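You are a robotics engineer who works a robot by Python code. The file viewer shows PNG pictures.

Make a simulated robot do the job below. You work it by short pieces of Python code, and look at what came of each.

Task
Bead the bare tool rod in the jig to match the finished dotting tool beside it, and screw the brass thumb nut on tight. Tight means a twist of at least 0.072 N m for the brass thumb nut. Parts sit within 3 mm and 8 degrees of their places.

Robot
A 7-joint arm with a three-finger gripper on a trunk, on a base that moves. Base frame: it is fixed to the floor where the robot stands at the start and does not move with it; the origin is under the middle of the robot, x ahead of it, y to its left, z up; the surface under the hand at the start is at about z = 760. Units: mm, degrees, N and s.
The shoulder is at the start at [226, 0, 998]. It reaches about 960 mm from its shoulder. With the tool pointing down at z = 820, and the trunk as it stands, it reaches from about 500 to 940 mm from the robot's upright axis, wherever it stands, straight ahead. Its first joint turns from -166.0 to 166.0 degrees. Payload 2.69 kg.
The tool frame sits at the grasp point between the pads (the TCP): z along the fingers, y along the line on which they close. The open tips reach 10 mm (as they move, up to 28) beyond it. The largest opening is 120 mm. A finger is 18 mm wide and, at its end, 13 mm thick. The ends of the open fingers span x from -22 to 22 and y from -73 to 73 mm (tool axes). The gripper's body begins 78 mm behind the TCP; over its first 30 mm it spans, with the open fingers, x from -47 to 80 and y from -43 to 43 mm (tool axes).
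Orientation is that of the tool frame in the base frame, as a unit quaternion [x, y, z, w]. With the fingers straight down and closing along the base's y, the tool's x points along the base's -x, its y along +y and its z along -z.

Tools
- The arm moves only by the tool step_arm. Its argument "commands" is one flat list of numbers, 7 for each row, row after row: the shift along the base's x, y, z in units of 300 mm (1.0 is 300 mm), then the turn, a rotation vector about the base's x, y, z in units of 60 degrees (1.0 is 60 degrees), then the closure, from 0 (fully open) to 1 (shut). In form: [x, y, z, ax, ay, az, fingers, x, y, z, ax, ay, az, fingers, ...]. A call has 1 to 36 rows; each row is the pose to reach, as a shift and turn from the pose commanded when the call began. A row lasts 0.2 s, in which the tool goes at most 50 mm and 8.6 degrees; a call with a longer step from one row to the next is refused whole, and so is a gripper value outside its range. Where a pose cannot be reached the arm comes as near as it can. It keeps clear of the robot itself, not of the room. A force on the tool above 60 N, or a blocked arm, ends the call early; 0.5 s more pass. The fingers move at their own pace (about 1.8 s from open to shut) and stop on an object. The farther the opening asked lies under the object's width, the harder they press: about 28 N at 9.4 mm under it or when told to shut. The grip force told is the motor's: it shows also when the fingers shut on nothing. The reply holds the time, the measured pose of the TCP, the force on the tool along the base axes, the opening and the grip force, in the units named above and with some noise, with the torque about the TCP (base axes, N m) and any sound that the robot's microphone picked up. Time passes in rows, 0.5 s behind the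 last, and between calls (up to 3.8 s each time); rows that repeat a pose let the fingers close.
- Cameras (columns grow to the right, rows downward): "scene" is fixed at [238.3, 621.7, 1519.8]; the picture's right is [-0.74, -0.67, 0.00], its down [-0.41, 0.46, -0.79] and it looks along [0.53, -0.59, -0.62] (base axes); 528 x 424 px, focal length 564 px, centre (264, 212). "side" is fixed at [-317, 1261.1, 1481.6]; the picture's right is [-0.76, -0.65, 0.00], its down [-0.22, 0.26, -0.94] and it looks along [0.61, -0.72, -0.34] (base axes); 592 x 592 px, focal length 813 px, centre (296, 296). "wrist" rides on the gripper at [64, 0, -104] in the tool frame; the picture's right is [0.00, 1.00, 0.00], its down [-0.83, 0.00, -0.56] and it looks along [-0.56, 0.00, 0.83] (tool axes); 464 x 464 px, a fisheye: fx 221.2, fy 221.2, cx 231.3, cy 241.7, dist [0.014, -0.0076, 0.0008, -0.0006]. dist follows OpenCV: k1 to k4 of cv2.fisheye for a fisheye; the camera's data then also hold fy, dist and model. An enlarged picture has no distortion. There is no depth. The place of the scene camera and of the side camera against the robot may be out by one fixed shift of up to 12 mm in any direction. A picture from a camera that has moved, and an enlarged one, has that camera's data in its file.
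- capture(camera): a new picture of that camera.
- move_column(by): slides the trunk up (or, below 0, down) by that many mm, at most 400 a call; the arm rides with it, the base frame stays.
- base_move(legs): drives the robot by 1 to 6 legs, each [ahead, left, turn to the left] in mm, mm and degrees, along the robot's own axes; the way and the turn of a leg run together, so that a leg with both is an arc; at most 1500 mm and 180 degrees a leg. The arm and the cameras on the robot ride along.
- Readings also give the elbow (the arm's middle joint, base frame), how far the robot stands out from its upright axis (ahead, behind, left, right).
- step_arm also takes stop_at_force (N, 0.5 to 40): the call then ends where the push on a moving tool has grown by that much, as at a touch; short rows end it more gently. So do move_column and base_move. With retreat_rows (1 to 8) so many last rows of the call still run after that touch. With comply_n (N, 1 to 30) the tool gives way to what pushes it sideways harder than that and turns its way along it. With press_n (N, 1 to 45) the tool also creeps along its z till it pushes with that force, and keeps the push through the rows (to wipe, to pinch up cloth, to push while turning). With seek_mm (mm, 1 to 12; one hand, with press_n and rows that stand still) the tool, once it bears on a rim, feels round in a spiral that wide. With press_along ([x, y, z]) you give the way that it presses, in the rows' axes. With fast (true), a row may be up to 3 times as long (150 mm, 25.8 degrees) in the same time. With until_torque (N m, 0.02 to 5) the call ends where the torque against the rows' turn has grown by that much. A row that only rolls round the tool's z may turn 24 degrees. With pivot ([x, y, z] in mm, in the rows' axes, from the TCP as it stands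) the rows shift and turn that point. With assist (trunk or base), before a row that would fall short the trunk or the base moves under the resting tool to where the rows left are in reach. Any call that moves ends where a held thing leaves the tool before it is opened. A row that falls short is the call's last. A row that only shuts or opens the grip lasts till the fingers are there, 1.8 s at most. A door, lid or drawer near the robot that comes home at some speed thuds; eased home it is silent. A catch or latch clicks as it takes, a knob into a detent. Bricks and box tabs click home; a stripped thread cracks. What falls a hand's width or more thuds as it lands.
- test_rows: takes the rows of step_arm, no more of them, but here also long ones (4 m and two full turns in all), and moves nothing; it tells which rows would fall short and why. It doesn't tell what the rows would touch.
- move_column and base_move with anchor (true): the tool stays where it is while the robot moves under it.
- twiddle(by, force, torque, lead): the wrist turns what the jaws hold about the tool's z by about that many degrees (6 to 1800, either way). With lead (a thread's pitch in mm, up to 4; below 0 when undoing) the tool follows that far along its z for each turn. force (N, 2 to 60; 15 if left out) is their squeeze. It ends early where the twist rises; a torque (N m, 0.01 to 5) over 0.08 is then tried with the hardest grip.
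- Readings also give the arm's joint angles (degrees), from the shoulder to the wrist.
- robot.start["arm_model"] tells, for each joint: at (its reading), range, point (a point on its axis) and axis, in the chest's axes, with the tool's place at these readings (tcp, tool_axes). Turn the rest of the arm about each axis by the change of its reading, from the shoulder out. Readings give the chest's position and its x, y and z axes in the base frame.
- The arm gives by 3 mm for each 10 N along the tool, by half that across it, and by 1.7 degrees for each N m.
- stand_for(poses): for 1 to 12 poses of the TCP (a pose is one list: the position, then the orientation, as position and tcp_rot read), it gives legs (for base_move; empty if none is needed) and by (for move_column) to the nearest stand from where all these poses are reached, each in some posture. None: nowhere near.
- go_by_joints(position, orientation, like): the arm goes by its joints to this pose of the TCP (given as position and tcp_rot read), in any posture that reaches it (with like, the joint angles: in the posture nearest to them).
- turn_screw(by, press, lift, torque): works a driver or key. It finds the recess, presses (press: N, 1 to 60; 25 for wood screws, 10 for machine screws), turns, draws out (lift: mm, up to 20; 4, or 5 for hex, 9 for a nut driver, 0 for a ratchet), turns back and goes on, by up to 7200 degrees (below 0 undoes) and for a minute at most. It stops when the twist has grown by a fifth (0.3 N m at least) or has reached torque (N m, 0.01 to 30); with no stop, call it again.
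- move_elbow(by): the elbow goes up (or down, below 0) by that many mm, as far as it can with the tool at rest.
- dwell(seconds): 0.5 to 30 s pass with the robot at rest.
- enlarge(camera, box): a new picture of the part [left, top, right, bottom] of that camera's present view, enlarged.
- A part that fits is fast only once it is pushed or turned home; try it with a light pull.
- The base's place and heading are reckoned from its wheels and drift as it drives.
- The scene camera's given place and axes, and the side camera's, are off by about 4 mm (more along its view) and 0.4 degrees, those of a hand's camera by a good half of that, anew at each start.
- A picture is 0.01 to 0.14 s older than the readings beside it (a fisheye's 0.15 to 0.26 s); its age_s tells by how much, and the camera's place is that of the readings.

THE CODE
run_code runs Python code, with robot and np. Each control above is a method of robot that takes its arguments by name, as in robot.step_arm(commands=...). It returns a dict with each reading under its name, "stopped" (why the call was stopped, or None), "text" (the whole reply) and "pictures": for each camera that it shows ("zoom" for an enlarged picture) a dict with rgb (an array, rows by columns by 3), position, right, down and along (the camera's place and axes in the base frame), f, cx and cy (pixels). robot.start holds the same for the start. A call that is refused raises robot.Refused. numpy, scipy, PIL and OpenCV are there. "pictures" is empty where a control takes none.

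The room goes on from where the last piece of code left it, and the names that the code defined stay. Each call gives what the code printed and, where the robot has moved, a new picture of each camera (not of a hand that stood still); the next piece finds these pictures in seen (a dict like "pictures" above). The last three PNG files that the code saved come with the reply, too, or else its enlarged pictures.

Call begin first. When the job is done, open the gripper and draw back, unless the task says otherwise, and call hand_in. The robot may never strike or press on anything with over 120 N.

Request:
begin()

```text
The code runs in /workdir/runs/start0.
clock: 0.0
position: [561.4, 53.3, 1085.6]
tcp_rot: [0.0, 1.0, 0.0, 0.0]
force: [-0.2, 0.4, 0.2]
moment: [-0.01, 0.0, -0.02]
finger_gap: 120.1
gripper_force: 0.1
joint angles: [55.0, 114.0, -52.6, 110.6, -51.5, 112.1, -108.5]
elbow: [429.9, -247.2, 1165.9]
trunk travel left (down, up): [-575.0, 38.0]
robot x, y, heading: [1.8, 0.3, -0.0]
stands out: [609.0, 306.0, 306.0, 313.0]
chest position: [127.3, 0.4, 998.3]
chest axes: [[1.0, 0.0, 0.0], [0.0, 1.0, 0.0], [0.0, 0.0, 1.0]]
at 0 s; pictures: scene, wrist, side
```

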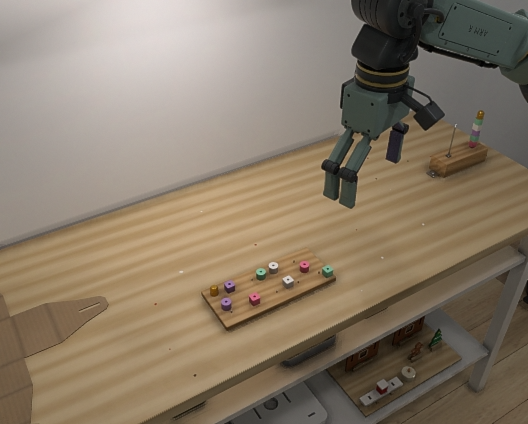

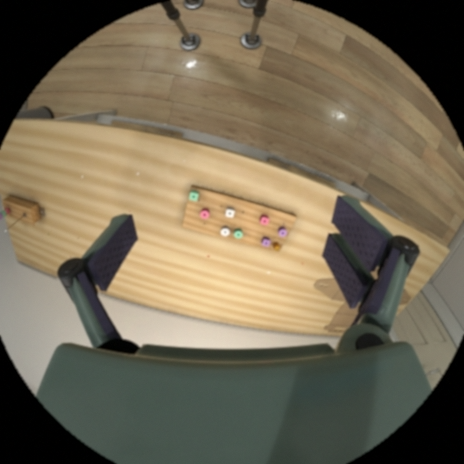

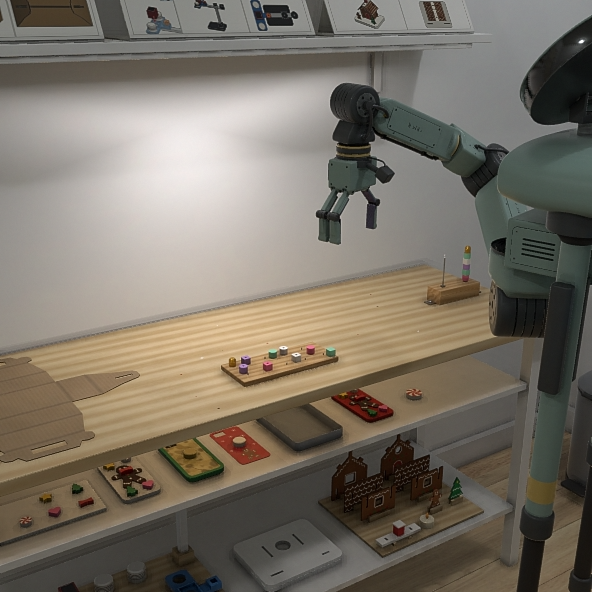

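```python
print(robot.start.keys())
print(robot.start['arm_model'])
from PIL import Image
def save(p,n,scale=1):
    im=Image.fromarray(np.asarray(p['rgb'],dtype=np.uint8))
    if scale!=1: im=im.resize((int(im.width*scale),int(im.height*scale)),Image.BICUBIC)
    im.save(n)
def meta(p): return {k:v for k,v in p.items() if k!='rgb'}
for k,p in robot.start['pictures'].items(): print(k,meta(p))
z1=robot.enlarge(camera='scene',box=[420,100,500,180])['pictures']['zoom'];save(z1,'a.png');print(meta(z1),z1['rgb'].shape)
z2=robot.enlarge(camera='side',box=[410,230,495,315])['pictures']['zoom'];save(z2,'b.png');print(meta(z2))
z3=robot.enlarge(camera='scene',box=[195,235,345,340])['pictures']['zoom'];save(z3,'c.png');print(meta(z3))
```

```text
dict_keys(['stopped', 'text', 'clock', 'position', 'tcp_rot', 'force', 'moment', 'finger_gap', 'gripper_force', 'joint angles', 'elbow', 'trunk travel left (down, up)', 'robot x, y, heading', 'stands out', 'chest position', 'chest axes', 'pictures', 'arm_model'])
{'at': [55.04, 114.04, -52.62, 110.56, -51.55, 112.08, -108.46], 'range': [[-164.0, 164.0], [-66.0, 124.0], [-147.0, 147.0], [2.0, 147.0], [-164.0, 164.0], [-115.0, 115.0], [-172.0, 172.0]], 'point': [[100.0, 0.0, 100.0], [100.0, 0.0, 0.0], [156.5, -80.8, 44.0], [306.4, -246.2, 166.2], [363.8, -161.5, 229.9], [435.6, 53.6, 321.9], [435.6, 53.6, 251.9]], 'axis': [[0.0, 0.0, -1.0], [-0.8196, -0.573, 0.0], [0.5233, -0.7485, 0.4074], [-0.683, -0.0825, 0.7257], [0.2933, 0.879, 0.376], [-0.9486, 0.3165, 0.0001], [-0.0001, 0.0002, -1.0]], 'slides': [False, False, False, False, False, False, False], 'tcp': [435.5, 53.7, 86.5], 'tool_axes': [[-1.0, -0.0002, 0.0001], [-0.0002, 1.0, 0.0002], [-0.0001, 0.0002, -1.0]]}
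scene {'position': array([ 238.3,  621.7, 1519.8]), 'right': array([-0.7425, -0.6699,  0.    ]), 'down': array([-0.4121,  0.4567, -0.7884]), 'along': array([ 0.5281, -0.5854, -0.6152]), 'f': 563.7, 'cx': 264.0, 'cy': 212.0, 'age_s': 0.094}
wrist {'position': array([ 498.9,   52.6, 1187.6]), 'right': array([-4.1e-03,  1.0e+00,  1.0e-04]), 'down': array([0.8313, 0.0033, 0.5559]), 'along': array([ 0.5559,  0.0024, -0.8313]), 'f': 221.2, 'cx': 231.3, 'cy': 241.7, 'fy': 221.2, 'dist': array([ 0.014 , -0.0076,  0.0008, -0.0006]), 'model': 'fisheye', 'age_s': 0.231}
side {'position': array([-317. , 1261.1, 1481.6]), 'right': array([-0.7635, -0.6458,  0.    ]), 'down': array([-0.2182,  0.2579, -0.9412]), 'along': array([ 0.6078, -0.7186, -0.3378]), 'f': 813.3, 'cx': 296.0, 'cy': 296.0, 'age_s': 0.085}
{'position': array([ 238.3,  621.7, 1519.8]), 'right': array([-0.7425, -0.6699,  0.    ]), 'down': array([-0.4121,  0.4567, -0.7884]), 'along': array([ 0.5281, -0.5854, -0.6152]), 'f': 2987.8, 'cx': -774.8, 'cy': 593.6, 'age_s': 0.094} (424, 528, 3)
{'position': array([-317. , 1261.1, 1481.6]), 'right': array([-0.7635, -0.6458,  0.    ]), 'down': array([-0.2182,  0.2579, -0.9412]), 'along': array([ 0.6078, -0.7186, -0.3378]), 'f': 5664.1, 'cx': -794.0, 'cy': 459.7, 'age_s': 0.085}
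{'position': array([ 238.3,  621.7, 1519.8]), 'right': array([-0.7425, -0.6699,  0.    ]), 'down': array([-0.4121,  0.4567, -0.7884]), 'along': array([ 0.5281, -0.5854, -0.6152]), 'f': 1984.3, 'cx': 242.9, 'cy': -53.8, 'age_s': 0.094}
at 0 s; pictures: a.png, b.png, c.png
```

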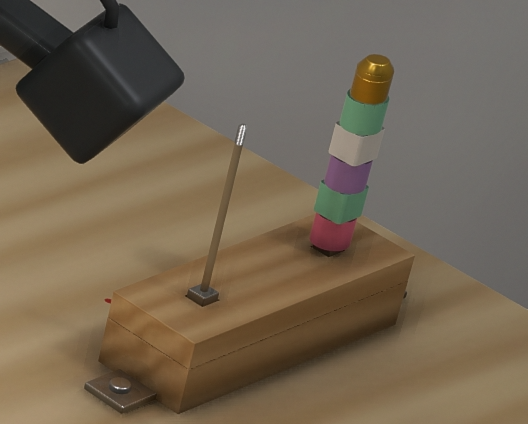

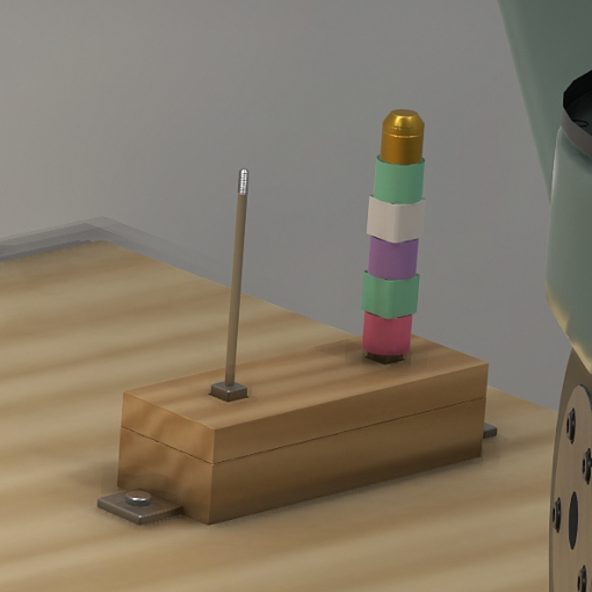

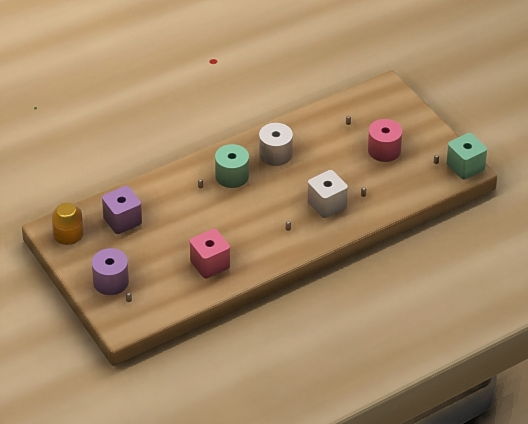

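```python
import cv2
from scipy.spatial.transform import Rotation as R
np.set_printoptions(precision=2,suppress=True,linewidth=150)
def ray(p,u,v):
    if p.get('model')=='fisheye':
        K=np.array([[p['f'],0,p['cx']],[0,p['fy'],p['cy']],[0,0,1.]])
        xd=(u-p['cx'])/p['f'];yd=(v-p['cy'])/p['fy'];td=np.hypot(xd,yd);t=td;k=p['dist']
        for i in range(20):
            t=td/(1+k[0]*t**2+k[1]*t**4+k[2]*t**6+k[3]*t**8)
        d=np.array([xd/td*np.sin(t),yd/td*np.sin(t),np.cos(t)])
    else:
        d=np.array([(u-p['cx'])/p['f'],(v-p['cy'])/p['f'],1.])
    d=d[0]*np.array(p['right'])+d[1]*np.array(p['down'])+d[2]*np.array(p['along'])
    return np.array(p['position'],float),d/np.linalg.norm(d)
def proj(p,X):
    d=np.array(X)-p['position'];x,y,z=d@p['right'],d@p['down'],d@p['along']
    if p.get('model')=='fisheye':
        r=np.hypot(x,y);t=np.arctan2(r,z);k=p['dist'];td=t*(1+k[0]*t**2+k[1]*t**4+k[2]*t**6+k[3]*t**8)
        return np.array([p['cx']+p['f']*td*x/r,p['cy']+p['fy']*td*y/r])
    return np.array([p['cx']+p['f']*x/z,p['cy']+p['f']*y/z])
def onz(p,u,v,z):
    o,d=ray(p,u,v);return o+d*(z-o[2])/d[2]
def tri(rays):
    A=np.zeros((3,3));b=np.zeros(3)
    for o,d in rays:
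        M=np.eye(3)-np.outer(d,d);A+=M;b+=M@o
    X=np.linalg.solve(A,b)
    return X,[float(np.round(np.linalg.norm(np.cross(X-o,d)),2)) for o,d in rays]
S=robot.start['pictures']
print('tip',tri([ray(z1,242,125),ray(z2,244,170),]))
print('base',tri([ray(z1,205,291),ray(z2,230,385),]))
print('mtop',tri([ray(z1,376,58),ray(z2,403,113),]))
print('mbot',tri([ray(z1,331,245),ray(z2,386,351),]))
print('corner',tri([ray(z1,194,343),ray(z2,215,430),]))
print('corner',tri([ray(z1,415,255),ray(z2,488,364),]))
print('corner',tri([ray(z1,113,293),ray(z2,123,393),]))
print('corner bot',tri([ray(z1,180,413),ray(z2,211,524),]))
print('jig wrist',proj(S['wrist'],tri([ray(z1,205,291),ray(z2,230,385),])[0]))
for n,uv,w,s in [('pinkcyl',(385,130),(205,213),(311,347)),('greencube',(467,146),(193.5,196),(331,350)),('purpcyl',(110,261),(283,232),(243,367)),('whitecube',(327,184),(230,213),(297,355)),('greencyl',(232,156),(238.5,234),(273,351)),('nut',(66,210),(277,246),(232,359))]:
    print(n,tri([ray(z3,*uv),ray(S['wrist'],*w),ray(S['side'],*s)]))
z4=robot.enlarge(camera='wrist',box=[170,170,310,270])['pictures']['zoom'];save(z4,'a.png');print(meta(z4),z4['rgb'].shape)
```

```text
tip (array([ 684.8 , -526.96,  876.74]), [6.04, 6.04])
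base (array([ 683.64, -525.6 ,  792.97]), [6.32, 6.32])
mtop (array([ 661.96, -603.91,  886.53]), [6.49, 6.49])
mbot (array([ 658.87, -599.42,  793.37]), [6.69, 6.69])
corner (array([ 670.49, -493.11,  786.65]), [6.15, 6.15])
corner (array([ 628.67, -624.77,  788.51]), [6.96, 6.96])
corner (array([ 717.7 , -505.74,  787.12]), [6.15, 6.15])
corner bot (array([ 669.12, -492.37,  750.  ]), [6.2, 6.2])
jig wrist [ 24.31 217.49]
pinkcyl (array([701.96,  -1.16, 784.97]), [6.24, 3.54, 5.38])
greencube (array([664.29, -22.98, 781.89]), [6.58, 2.74, 5.53])
purpcyl (array([746.31, 164.55, 783.14]), [7.34, 3.02, 6.02])
whitecube (array([700.54,  49.3 , 783.83]), [5.82, 2.18, 4.59])
greencyl (array([751.08,  67.79, 784.48]), [6.1, 2.56, 5.05])
nut (array([785.01, 156.02, 785.47]), [7.18, 5.06, 6.21])
{'position': array([ 498.9,   52.6, 1187.6]), 'right': array([-0.,  1.,  0.]), 'down': array([0.83, 0.  , 0.56]), 'along': array([ 0.56,  0.  , -0.83]), 'f': 683.5, 'cx': 200.9, 'cy': 305.9, 'age_s': 0.231} (464, 464, 3)
at 0 s; pictures: a.png
```

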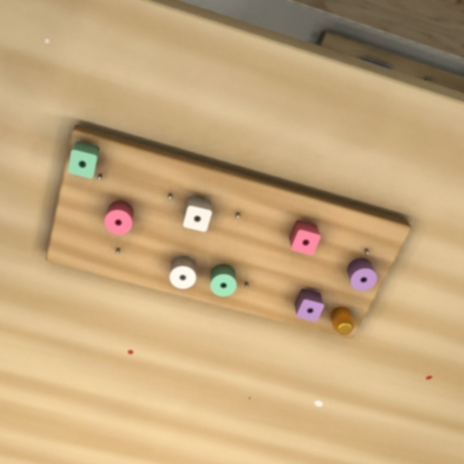

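```python
for uv in [(130,415),(300,338),(500,243)]:
    print(onz(S['scene'],*uv,760))
for uv in [(20,120),(100,128),(200,144),(300,172),(400,218)]:
    print('w',onz(S['wrist'],*uv,760))
print(robot.stand_for(poses=[[684,-526,930,0,1,0,0],[684,-526,810,0,1,0,0],[785,156,790,0,1,0,0],[664,-23,790,0,1,0,0]]))
```

```text
[708.31 400.56 760.  ]
[611.34 116.62 760.  ]
[ 462.79 -348.3   760.  ]
w [ 422.81 -473.19  760.  ]
w [ 506.04 -215.97  760.  ]
w [562.05  -6.47 760.  ]
w [614.31 192.4  760.  ]
w [707.04 503.14 760.  ]
{'stopped': None, 'text': 'legs: [[75.0, -150.0, 0.0]]\nby: 0.0', 'legs': [[75.0, -150.0, 0.0]], 'by': 0.0, 'pictures': {}}
at 0 s; pictures: scene, wrist, side
```

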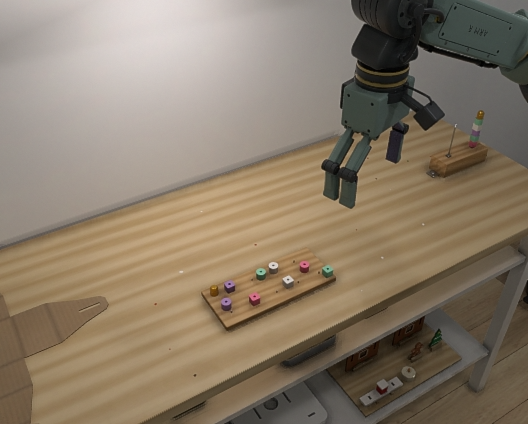

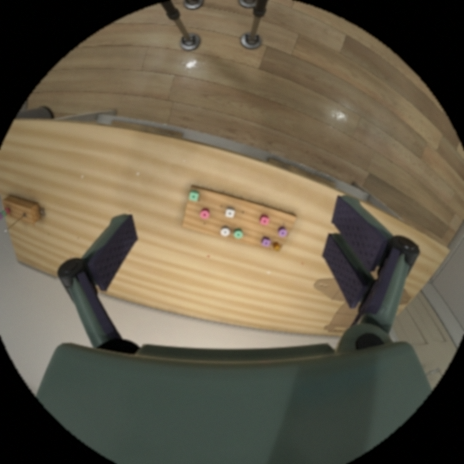

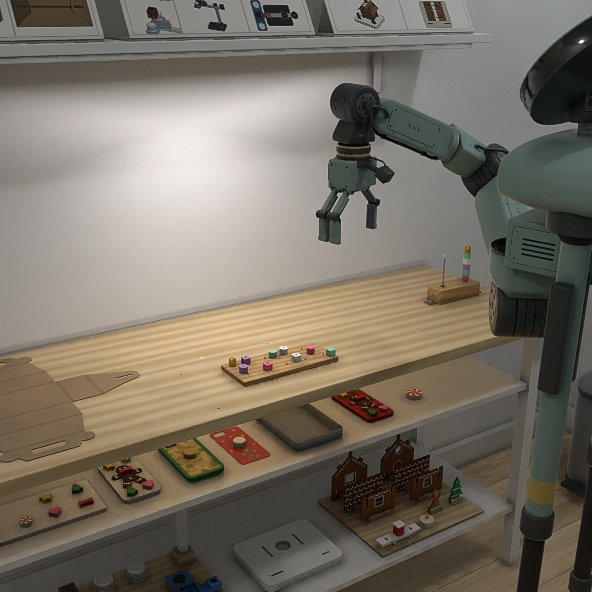

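```python
r=robot.base_move(legs=[[45,-150,0]]);print(r['text'])
```

```text
clock: 1.7
position: [609.3, -95.0, 1083.2]
tcp_rot: [-0.001, 1.0, 0.001, 0.0]
force: [0.3, 0.1, 0.5]
moment: [0.01, 0.02, 0.02]
finger_gap: 120.1
gripper_force: 0.1
joint angles: [55.1, 114.0, -52.6, 110.6, -51.5, 112.1, -108.5]
elbow: [480.2, -397.7, 1163.7]
trunk travel left (down, up): [-575.0, 38.0]
robot x, y, heading: [46.3, -148.3, -0.0]
stands out: [609.0, 306.0, 306.0, 314.0]
chest position: [172.7, -150.8, 997.7]
chest axes: [[1.0, 0.0016, -0.0005], [-0.0016, 1.0, 0.0005], [0.0005, -0.0005, 1.0]]
at 2 s; pictures: scene, wrist, side
```

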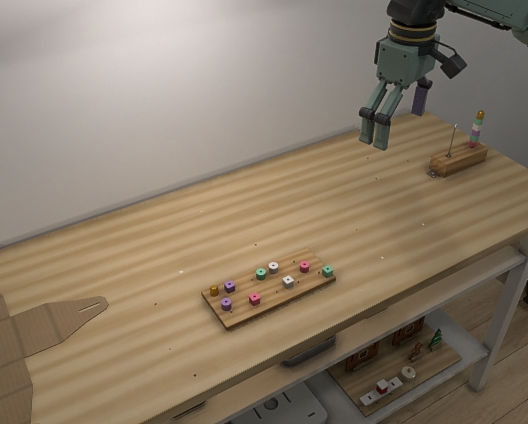

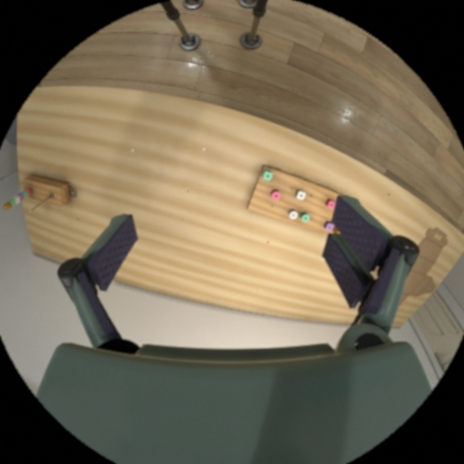

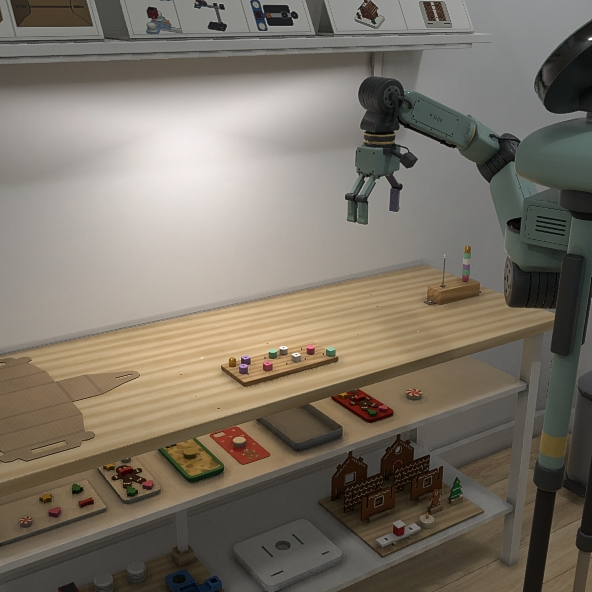

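```python
R0=R.from_quat([0,1,0,0])
def Rz(y): return R.from_euler('z',y,degrees=True)*R0
st={'p':np.array(r['position'],float),'R':R0,'g':0.0,'last':r}
def brief(r):
    Rm=R.from_quat(r['tcp_rot']);e=(Rm*R0.inv()).as_euler('zyx',degrees=True)
    return f"t={r['clock']} p={r['position']} yaw,ry,rx={e} F={r['force']} M={r['moment']} gap={r['finger_gap']} gf={r['gripper_force']} stop={r['stopped']}"
def mkrows(p,Rt,g,step=40,astep=7,hold=0):
    d=np.array(p,float)-st['p'];rv=(Rt*st['R'].inv()).as_rotvec(degrees=True)
    n=max(1,int(np.ceil(max(np.linalg.norm(d)/step,np.linalg.norm(rv)/astep))))
    rows=[list(d*(i+1)/n/300)+list(rv*(i+1)/n/60)+[g] for i in range(n)]
    rows+= [rows[-1]]*hold
    return rows
def go(p=None,Rt=None,g=None,step=40,astep=7,hold=1,quiet=False,**kw):
    p=st['p'].copy() if p is None else np.array(p,float)
    Rt=st['R'] if Rt is None else (Rz(Rt) if np.isscalar(Rt) else Rt)
    g=st['g'] if g is None else g
    rows=mkrows(p,Rt,g,step,astep,hold)
    assert len(rows)<=36,len(rows)
    r=robot.step_arm(commands=[float(x) for row in rows for x in row],**kw)
    st['g']=g;st['last']=r
    if r['stopped']:
        st['p']=np.array(r['position'],float);st['R']=Rt
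        print('STOPPED',r['text'])
    else:
        st['p']=p;st['R']=Rt
    if not quiet: print(brief(r))
    return r
def zoom(cam,box,n=None,scale=1):
    z=robot.enlarge(camera=cam,box=[int(round(b)) for b in box])['pictures']['zoom']
    if n: save(z,n,scale)
    return z
for g in [0.5,0.65,0.75,0.85]:
    r=go(g=g,hold=2)
print(r['text'])
zz1=zoom('wrist',[150,150,310,310],'a.png')
c=proj(S['side'],st['p']);zz2=zoom('side',[c[0]-50,c[1]-60,c[0]+50,c[1]+40],'b.png')
c=proj(S['scene'],st['p']);zz3=zoom('scene',[c[0]-50,c[1]-50,c[0]+50,c[1]+50],'c.png')
```

```text
t=3.2 p=[608.6, -95.4, 1084.9] yaw,ry,rx=[0.11 0.   0.11] F=[-0.3, -0.5, 0.2] M=[-0.02, 0.0, -0.02] gap=60.1 gf=0.1 stop=None
t=4.4 p=[608.6, -95.4, 1084.9] yaw,ry,rx=[0.11 0.   0.11] F=[0.2, 1.2, -0.4] M=[0.0, 0.0, 0.0] gap=41.9 gf=0.1 stop=None
t=5.4 p=[608.6, -95.4, 1084.9] yaw,ry,rx=[0.11 0.   0.11] F=[0.5, -0.3, -0.9] M=[-0.02, -0.02, -0.03] gap=30.0 gf=0.2 stop=None
t=6.4 p=[608.6, -95.4, 1084.9] yaw,ry,rx=[0.11 0.   0.11] F=[0.0, 0.3, -0.1] M=[0.02, -0.04, 0.02] gap=17.8 gf=0.0 stop=None
clock: 6.4
position: [608.6, -95.4, 1084.9]
tcp_rot: [-0.001, 1.0, 0.001, 0.0]
force: [0.0, 0.3, -0.1]
mean force: [0.11, -0.03, 0.05]
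moment: [0.02, -0.04, 0.02]
finger_gap: 17.8
gripper_force: 0.0
joint angles: [55.0, 114.0, -52.6, 110.6, -51.5, 112.1, -108.5]
elbow: [480.5, -393.1, 1164.4]
joints allow a turn about the tool's z of: [280.0, -60.0]
trunk travel left (down, up): [-575.0, 38.0]
robot x, y, heading: [46.0, -152.2, -0.1]
stands out: [608.0, 306.0, 306.0, 313.0]
chest position: [173.2, -149.7, 998.6]
chest axes: [[1.0, 0.0016, 0.0], [-0.0016, 1.0, 0.0], [0.0, 0.0, 1.0]]
at 6 s; pictures: scene, wrist, side, a.png, b.png, c.png
```

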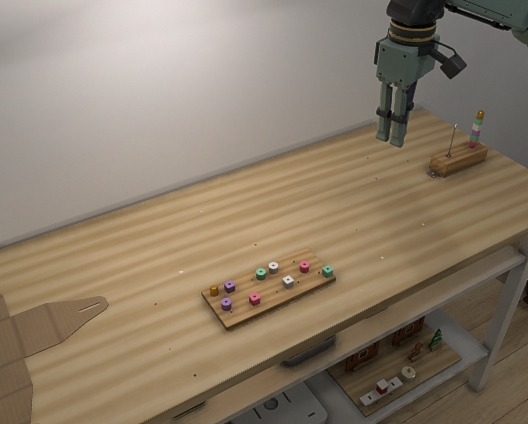

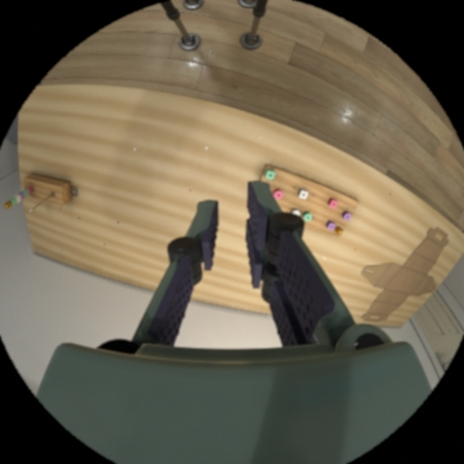

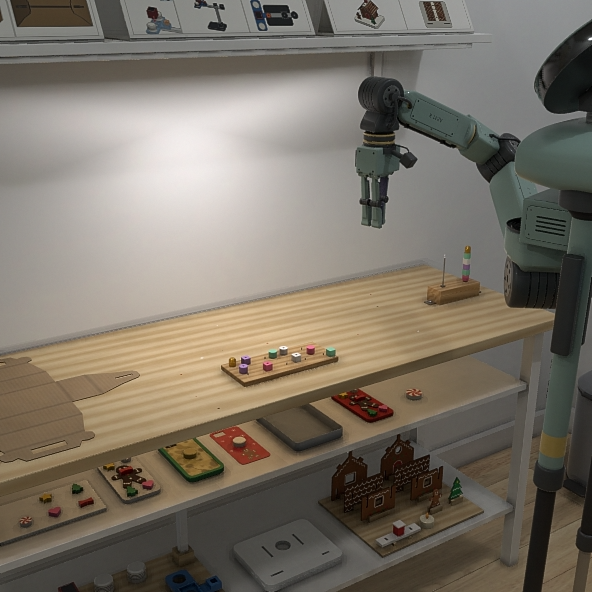

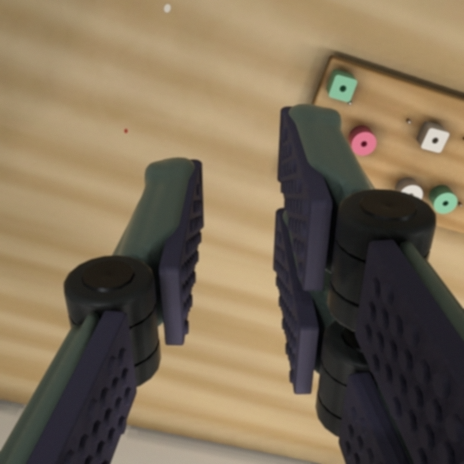

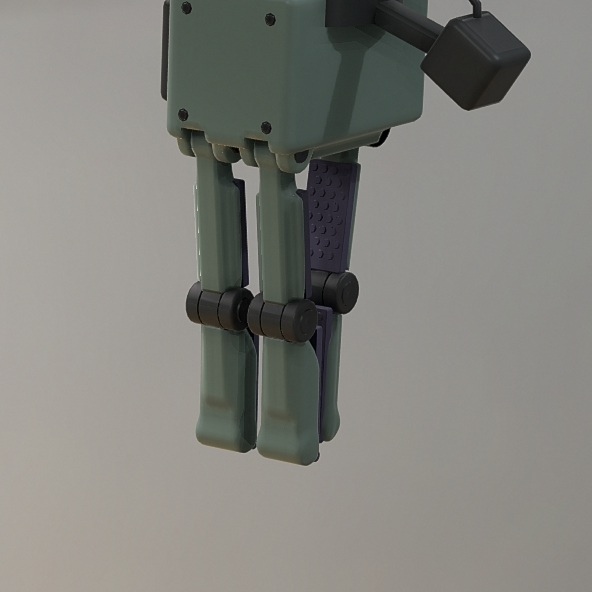

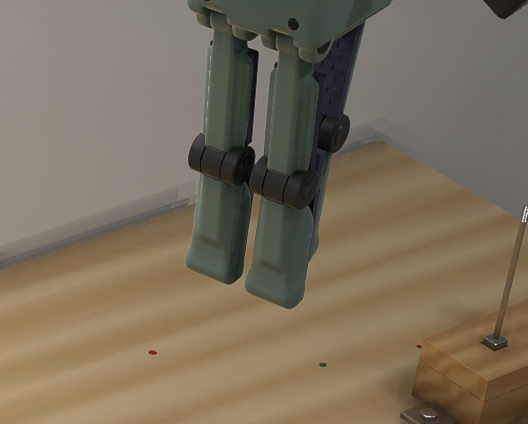

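```python
r=go([684,-480,990],0,g=0.3,hold=2)
print(r['text'])
views=[]
def snap(box=None,n=None,X=None,half=50):
    w=robot.capture(camera='wrist')['pictures']['wrist']
    if X is not None:
        c=proj(w,X);box=[c[0]-half,c[1]-half,c[0]+half,c[1]+half]
    z=zoom('wrist',box,n)
    return w,z
w,z=snap(X=[675,-560,840],half=80,n='a.png');views.append((w,z,r));print(meta(w),meta(z))
```

```text
t=9.2 p=[682.9, -480.6, 992.3] yaw,ry,rx=[0.11 0.   0.34] F=[-0.2, 0.0, -0.5] M=[-0.02, -0.04, 0.03] gap=83.6 gf=0.1 stop=None
clock: 9.2
position: [682.9, -480.6, 992.3]
tcp_rot: [-0.001, 1.0, 0.003, 0.0]
force: [-0.2, 0.0, -0.5]
mean force: [-0.03, -1.08, 0.11]
moment: [-0.02, -0.04, 0.03]
finger_gap: 83.6
gripper_force: 0.1
joint angles: [83.0, 102.9, -69.6, 85.8, -77.4, 110.8, -172.6]
elbow: [346.8, -489.6, 1092.5]
joints allow a turn about the tool's z of: [140.0, 0.0]
trunk travel left (down, up): [-575.0, 38.0]
robot x, y, heading: [46.0, -152.1, -0.1]
stands out: [684.0, 306.0, 306.0, 413.0]
chest position: [172.5, -150.3, 999.7]
chest axes: [[1.0, 0.0016, 0.0001], [-0.0016, 1.0, -0.0002], [-0.0001, 0.0002, 1.0]]
{'position': array([ 620.9, -482.4, 1094.3]), 'right': array([-0.01,  1.  ,  0.  ]), 'down': array([0.83, 0.  , 0.56]), 'along': array([ 0.56,  0.01, -0.83]), 'f': 221.2, 'cx': 231.3, 'cy': 241.7, 'fy': 221.2, 'dist': array([ 0.01, -0.01,  0.  , -0.  ]), 'model': 'fisheye', 'age_s': 0.234} {'position': array([ 620.9, -482.4, 1094.3]), 'right': array([-0.01,  1.  ,  0.  ]), 'down': array([0.83, 0.  , 0.56]), 'along': array([ 0.56,  0.01, -0.83]), 'f': 421.8, 'cx': 429.9, 'cy': 467.0, 'age_s': 0.234}
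at 9 s; pictures: scene, wrist, side, a.png
```

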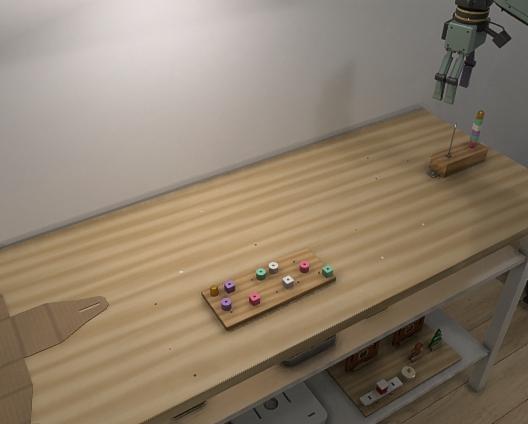

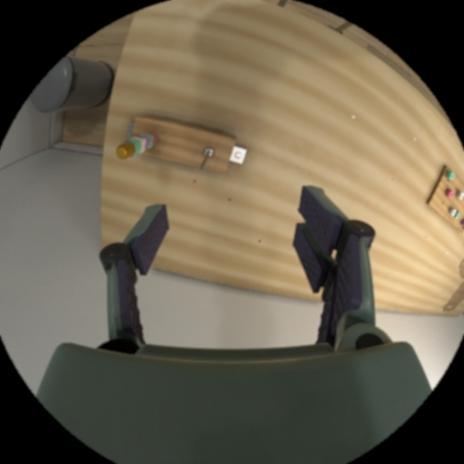

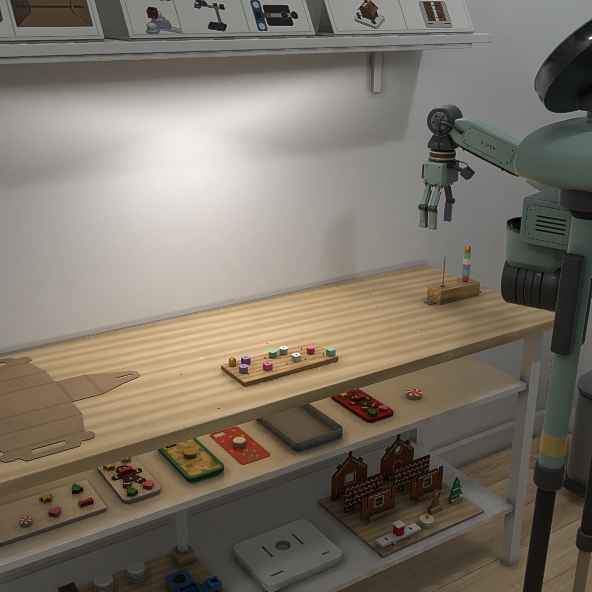

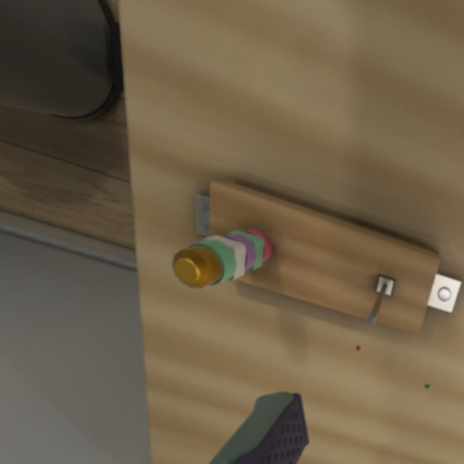

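```python
r=go([684,-520,975],-107,g=0.3,hold=2)
print(r['text'])
w,z=snap(X=[675,-560,850],half=60,n='a.png');views.append((w,z,r));print(meta(w),meta(z))
zr=zoom('wrist',np.r_[proj(w,[684,-526,845])-39,proj(w,[684,-526,845])+39],'b.png');print(meta(zr))
```

```text
t=12.9 p=[684.1, -521.1, 976.7] yaw,ry,rx=[-107.09   -0.09    0.07] F=[0.2, 0.2, -0.4] M=[-0.01, 0.02, 0.0] gap=83.6 gf=0.0 stop=None
clock: 12.9
position: [684.1, -521.1, 976.7]
tcp_rot: [0.804, 0.594, 0.001, 0.0]
force: [0.2, 0.2, -0.4]
mean force: [0.01, -0.33, -0.08]
moment: [-0.01, 0.02, 0.0]
finger_gap: 83.6
gripper_force: 0.0
joint angles: [85.8, 110.6, -81.3, 81.1, -70.5, 101.0, -74.0]
elbow: [333.6, -480.7, 1130.4]
joints allow a turn about the tool's z of: [30.0, -100.0]
trunk travel left (down, up): [-575.0, 38.0]
robot x, y, heading: [46.0, -152.2, -0.1]
stands out: [702.0, 306.0, 306.0, 427.0]
chest position: [172.7, -150.4, 999.5]
chest axes: [[1.0, 0.0016, 0.0], [-0.0016, 1.0, -0.0001], [0.0, 0.0001, 1.0]]
{'position': array([ 702.9, -461.6, 1079.6]), 'right': array([ 0.96, -0.29,  0.  ]), 'down': array([-0.24, -0.8 ,  0.55]), 'along': array([-0.16, -0.53, -0.83]), 'f': 221.2, 'cx': 231.3, 'cy': 241.7, 'fy': 221.2, 'dist': array([ 0.01, -0.01,  0.  , -0.  ]), 'model': 'fisheye', 'age_s': 0.217} {'position': array([ 702.9, -461.6, 1079.6]), 'right': array([ 0.96, -0.29,  0.  ]), 'down': array([-0.24, -0.8 ,  0.55]), 'along': array([-0.16, -0.53, -0.83]), 'f': 780.6, 'cx': 225.0, 'cy': 380.6, 'age_s': 0.217}
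{'position': array([ 702.9, -461.6, 1079.6]), 'right': array([ 0.96, -0.29,  0.  ]), 'down': array([-0.24, -0.8 ,  0.55]), 'along': array([-0.16, -0.53, -0.83]), 'f': 1164.1, 'cx': 227.4, 'cy': 621.2, 'age_s': 0.217}
at 13 s; pictures: scene, wrist, side, a.png, b.png
```

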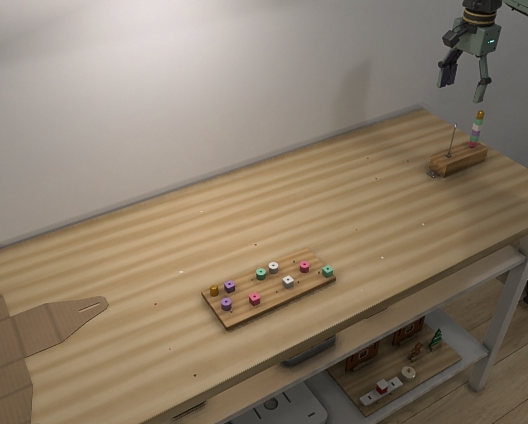

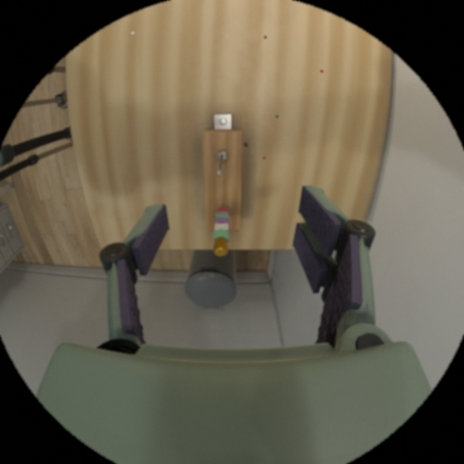

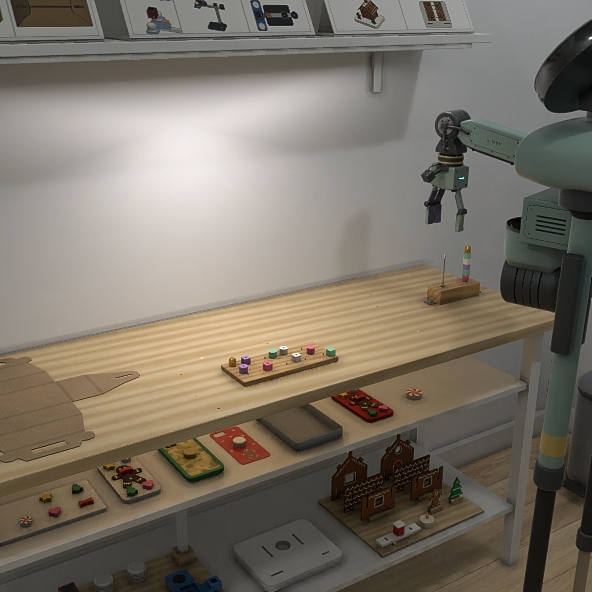

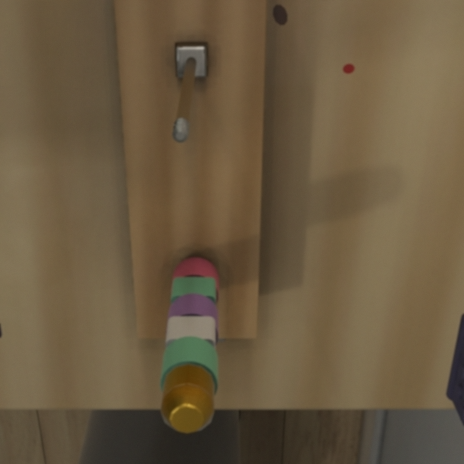

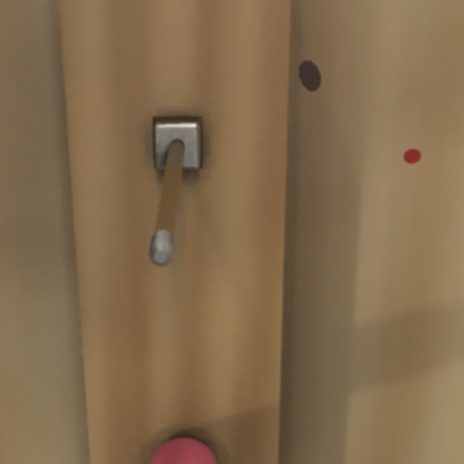

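```python
v0=views[0][1]
print(tri([ray(v0,385,285),ray(zr,177,143)]), tri([ray(v0,371,321),ray(zr,161,255)]))
print(tri([ray(v0,187,269),ray(views[1][1],187,416)]))
V={}
V['r1']=zr
r=go([700,-440,930],-107,hold=2)
w,z=snap(X=[680,-526,850],half=39,n='a.png');V['r2']=z
w,z=snap(X=[656,-604,850],half=39,n='b.png');V['m2']=z
r=go([684,-521,930],-107,hold=2)
w,z=snap(X=[680,-526,850],half=39,n='c.png');V['r3']=z
```

```text
(array([ 675.57, -510.85,  800.62]), [1.1, 1.1]) (array([ 675.91, -510.65,  887.1 ]), [1.43, 1.43])
(array([ 652.48, -587.87,  893.62]), [1.01, 1.01])
t=14.2 p=[698.2, -441.5, 931.7] yaw,ry,rx=[-106.99   -0.09    0.07] F=[-0.5, 0.0, -0.8] M=[-0.01, -0.02, -0.01] gap=83.6 gf=0.1 stop=None
t=15.6 p=[683.7, -522.0, 930.8] yaw,ry,rx=[-106.83   -0.18    0.14] F=[-0.1, -0.1, 0.0] M=[-0.01, 0.0, 0.0] gap=83.6 gf=0.0 stop=None
at 16 s; pictures: scene, wrist, side, a.png, b.png, c.png
```

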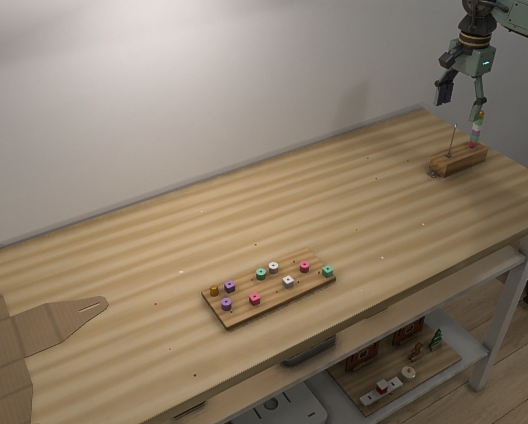

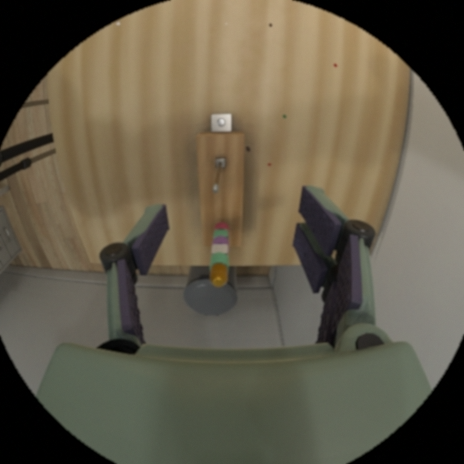

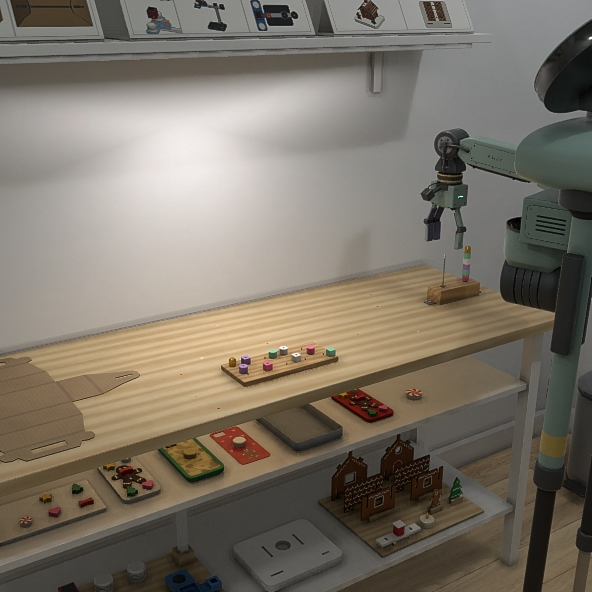

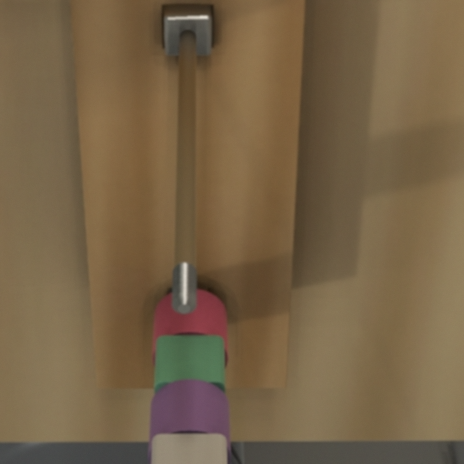

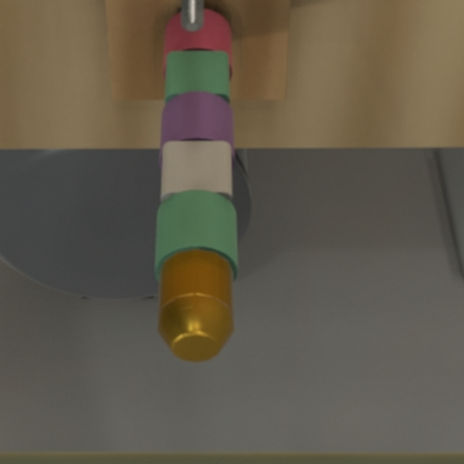

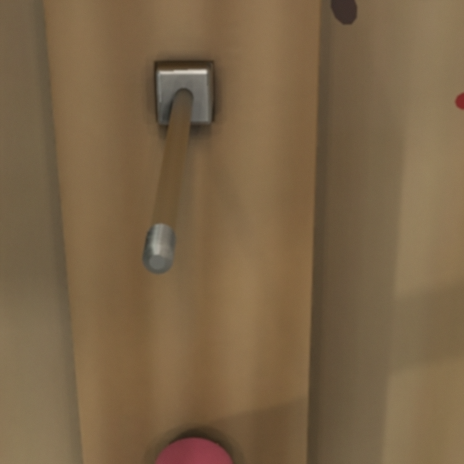

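```python
print('base',tri([ray(V['r1'],177,144),ray(V['r2'],188,37),ray(V['r3'],184,96)]))
print('tip',tri([ray(V['r1'],160.5,255),ray(V['r2'],184,301),ray(V['r3'],157.5,259)]))
print('mtop',tri([ray(views[1][1],187,416),ray(V['m2'],195,347)]))
print('jig edge',onz(V['r2'],97,388,797),onz(V['r2'],287,388,797), onz(V['r3'],46,0,797),onz(V['r3'],83,460,797),onz(V['r3'],320,0,797),onz(V['r3'],309,460,797))
r=go([690,-400,960],-70)
r=go([720,0,900],-17,hold=2)
print(r['text'])
w,z=snap(X=[690,10,790],half=50,n='a.png');V['b1']=z
w,z=snap(X=[750,140,790],half=50,n='b.png');V['b1b']=z
```

```text
base (array([ 675.01, -512.5 ,  800.33]), [0.82, 0.11, 0.8])
tip (array([ 674.69, -513.48,  882.37]), [0.89, 0.12, 0.89])
mtop (array([ 652.65, -588.23,  894.7 ]), [0.32, 0.32])
jig edge [ 619.86 -610.02  797.  ] [ 667.92 -624.53  797.  ] [ 655.23 -490.55  797.  ] [ 627.49 -582.09  797.  ] [ 702.78 -504.75  797.  ] [ 676.19 -596.68  797.  ]
t=18.0 p=[689.7, -400.0, 962.7] yaw,ry,rx=[-70.05   0.19   0.13] F=[0.1, 0.5, 0.3] M=[0.02, 0.0, 0.01] gap=83.6 gf=0.0 stop=None
t=20.8 p=[718.1, -2.4, 901.1] yaw,ry,rx=[-16.79  -0.24   0.08] F=[-0.3, 0.1, 0.4] M=[-0.02, 0.01, -0.03] gap=83.6 gf=0.1 stop=None
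clock: 20.8
position: [718.1, -2.4, 901.1]
tcp_rot: [0.146, 0.989, 0.001, 0.002]
force: [-0.3, 0.1, 0.4]
mean force: [0.33, 0.84, -0.31]
moment: [-0.02, 0.01, -0.03]
finger_gap: 83.6
gripper_force: 0.1
joint angles: [37.5, 107.4, -82.1, 106.2, -71.3, 92.4, -92.8]
elbow: [564.7, -331.8, 1111.7]
joints allow a turn about the tool's z of: [270.0, -80.0]
trunk travel left (down, up): [-575.0, 38.0]
robot x, y, heading: [46.0, -152.2, -0.1]
stands out: [721.0, 306.0, 306.0, 306.0]
chest position: [172.2, -149.1, 997.6]
chest axes: [[1.0, 0.0015, 0.0001], [-0.0015, 1.0, 0.0002], [-0.0001, -0.0002, 1.0]]
at 21 s; pictures: scene, wrist, side, a.png, b.png
```

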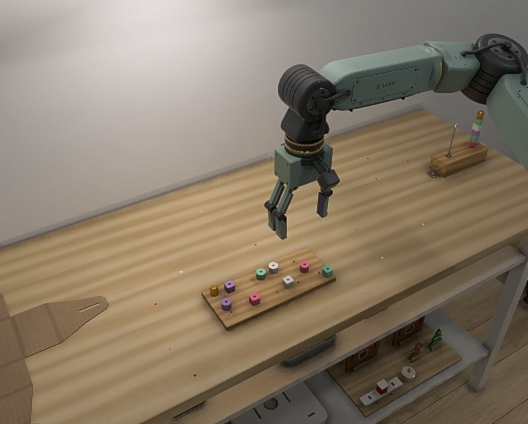

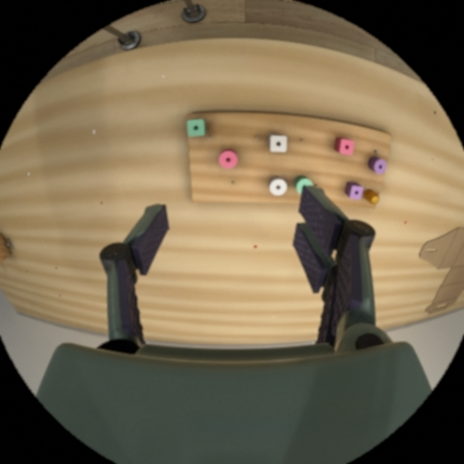

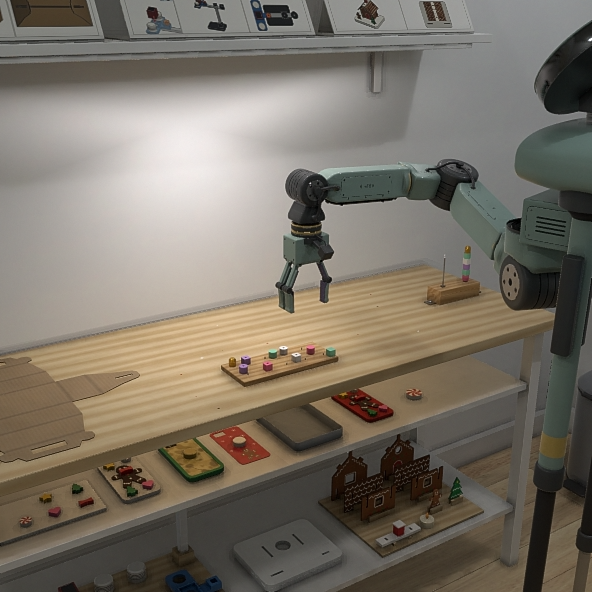

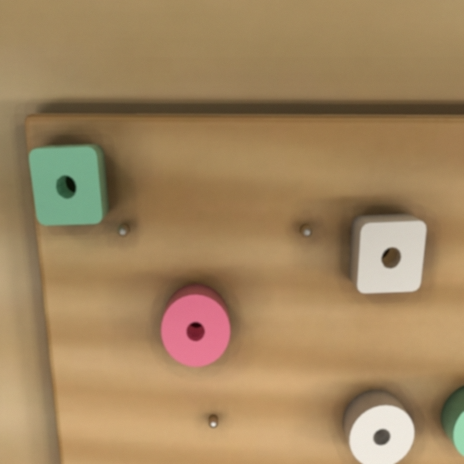

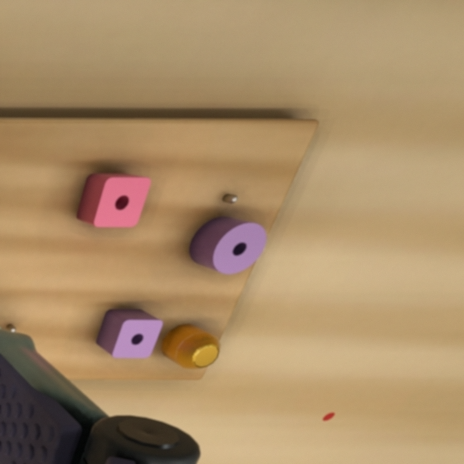

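```python
OBS=[]  # (name, pic, uv, cmd pos, cmd R, reading)
def cp(): return dict(p=st['p'].copy(),R=st['R'],r={k:v for k,v in st['last'].items() if k!='pictures'})
C={'b1':cp(),'b1b':cp()}
r=go([770,30,880],-17,hold=2)
w,z=snap(X=[700,30,790],half=65,n='a.png');V['b2']=z;C['b2']=cp()
r=go([690,0,880],-107,hold=2)
w,z=snap(X=[690,20,790],half=70,n='b.png');V['b3']=z;C['b3']=cp()
r=go([690,20,880],50,hold=2)
w,z=snap(X=[690,20,790],half=70,n='c.png');V['b4']=z;C['b4']=cp()
```

```text
t=21.7 p=[768.3, 28.9, 879.8] yaw,ry,rx=[-17.02   0.23   0.03] F=[-0.4, 0.1, 0.3] M=[0.05, 0.0, 0.01] gap=83.6 gf=0.0 stop=None
t=24.7 p=[689.8, -1.8, 880.8] yaw,ry,rx=[-107.09   -0.41    0.02] F=[-0.4, -0.7, -0.8] M=[-0.03, 0.03, 0.06] gap=83.6 gf=0.1 stop=None
t=29.8 p=[688.8, 20.4, 880.5] yaw,ry,rx=[50.16 -0.1   0.05] F=[0.5, 0.4, -0.7] M=[0.01, 0.01, -0.01] gap=83.6 gf=0.1 stop=None
at 30 s; pictures: scene, wrist, side, a.png, b.png, c.png
```

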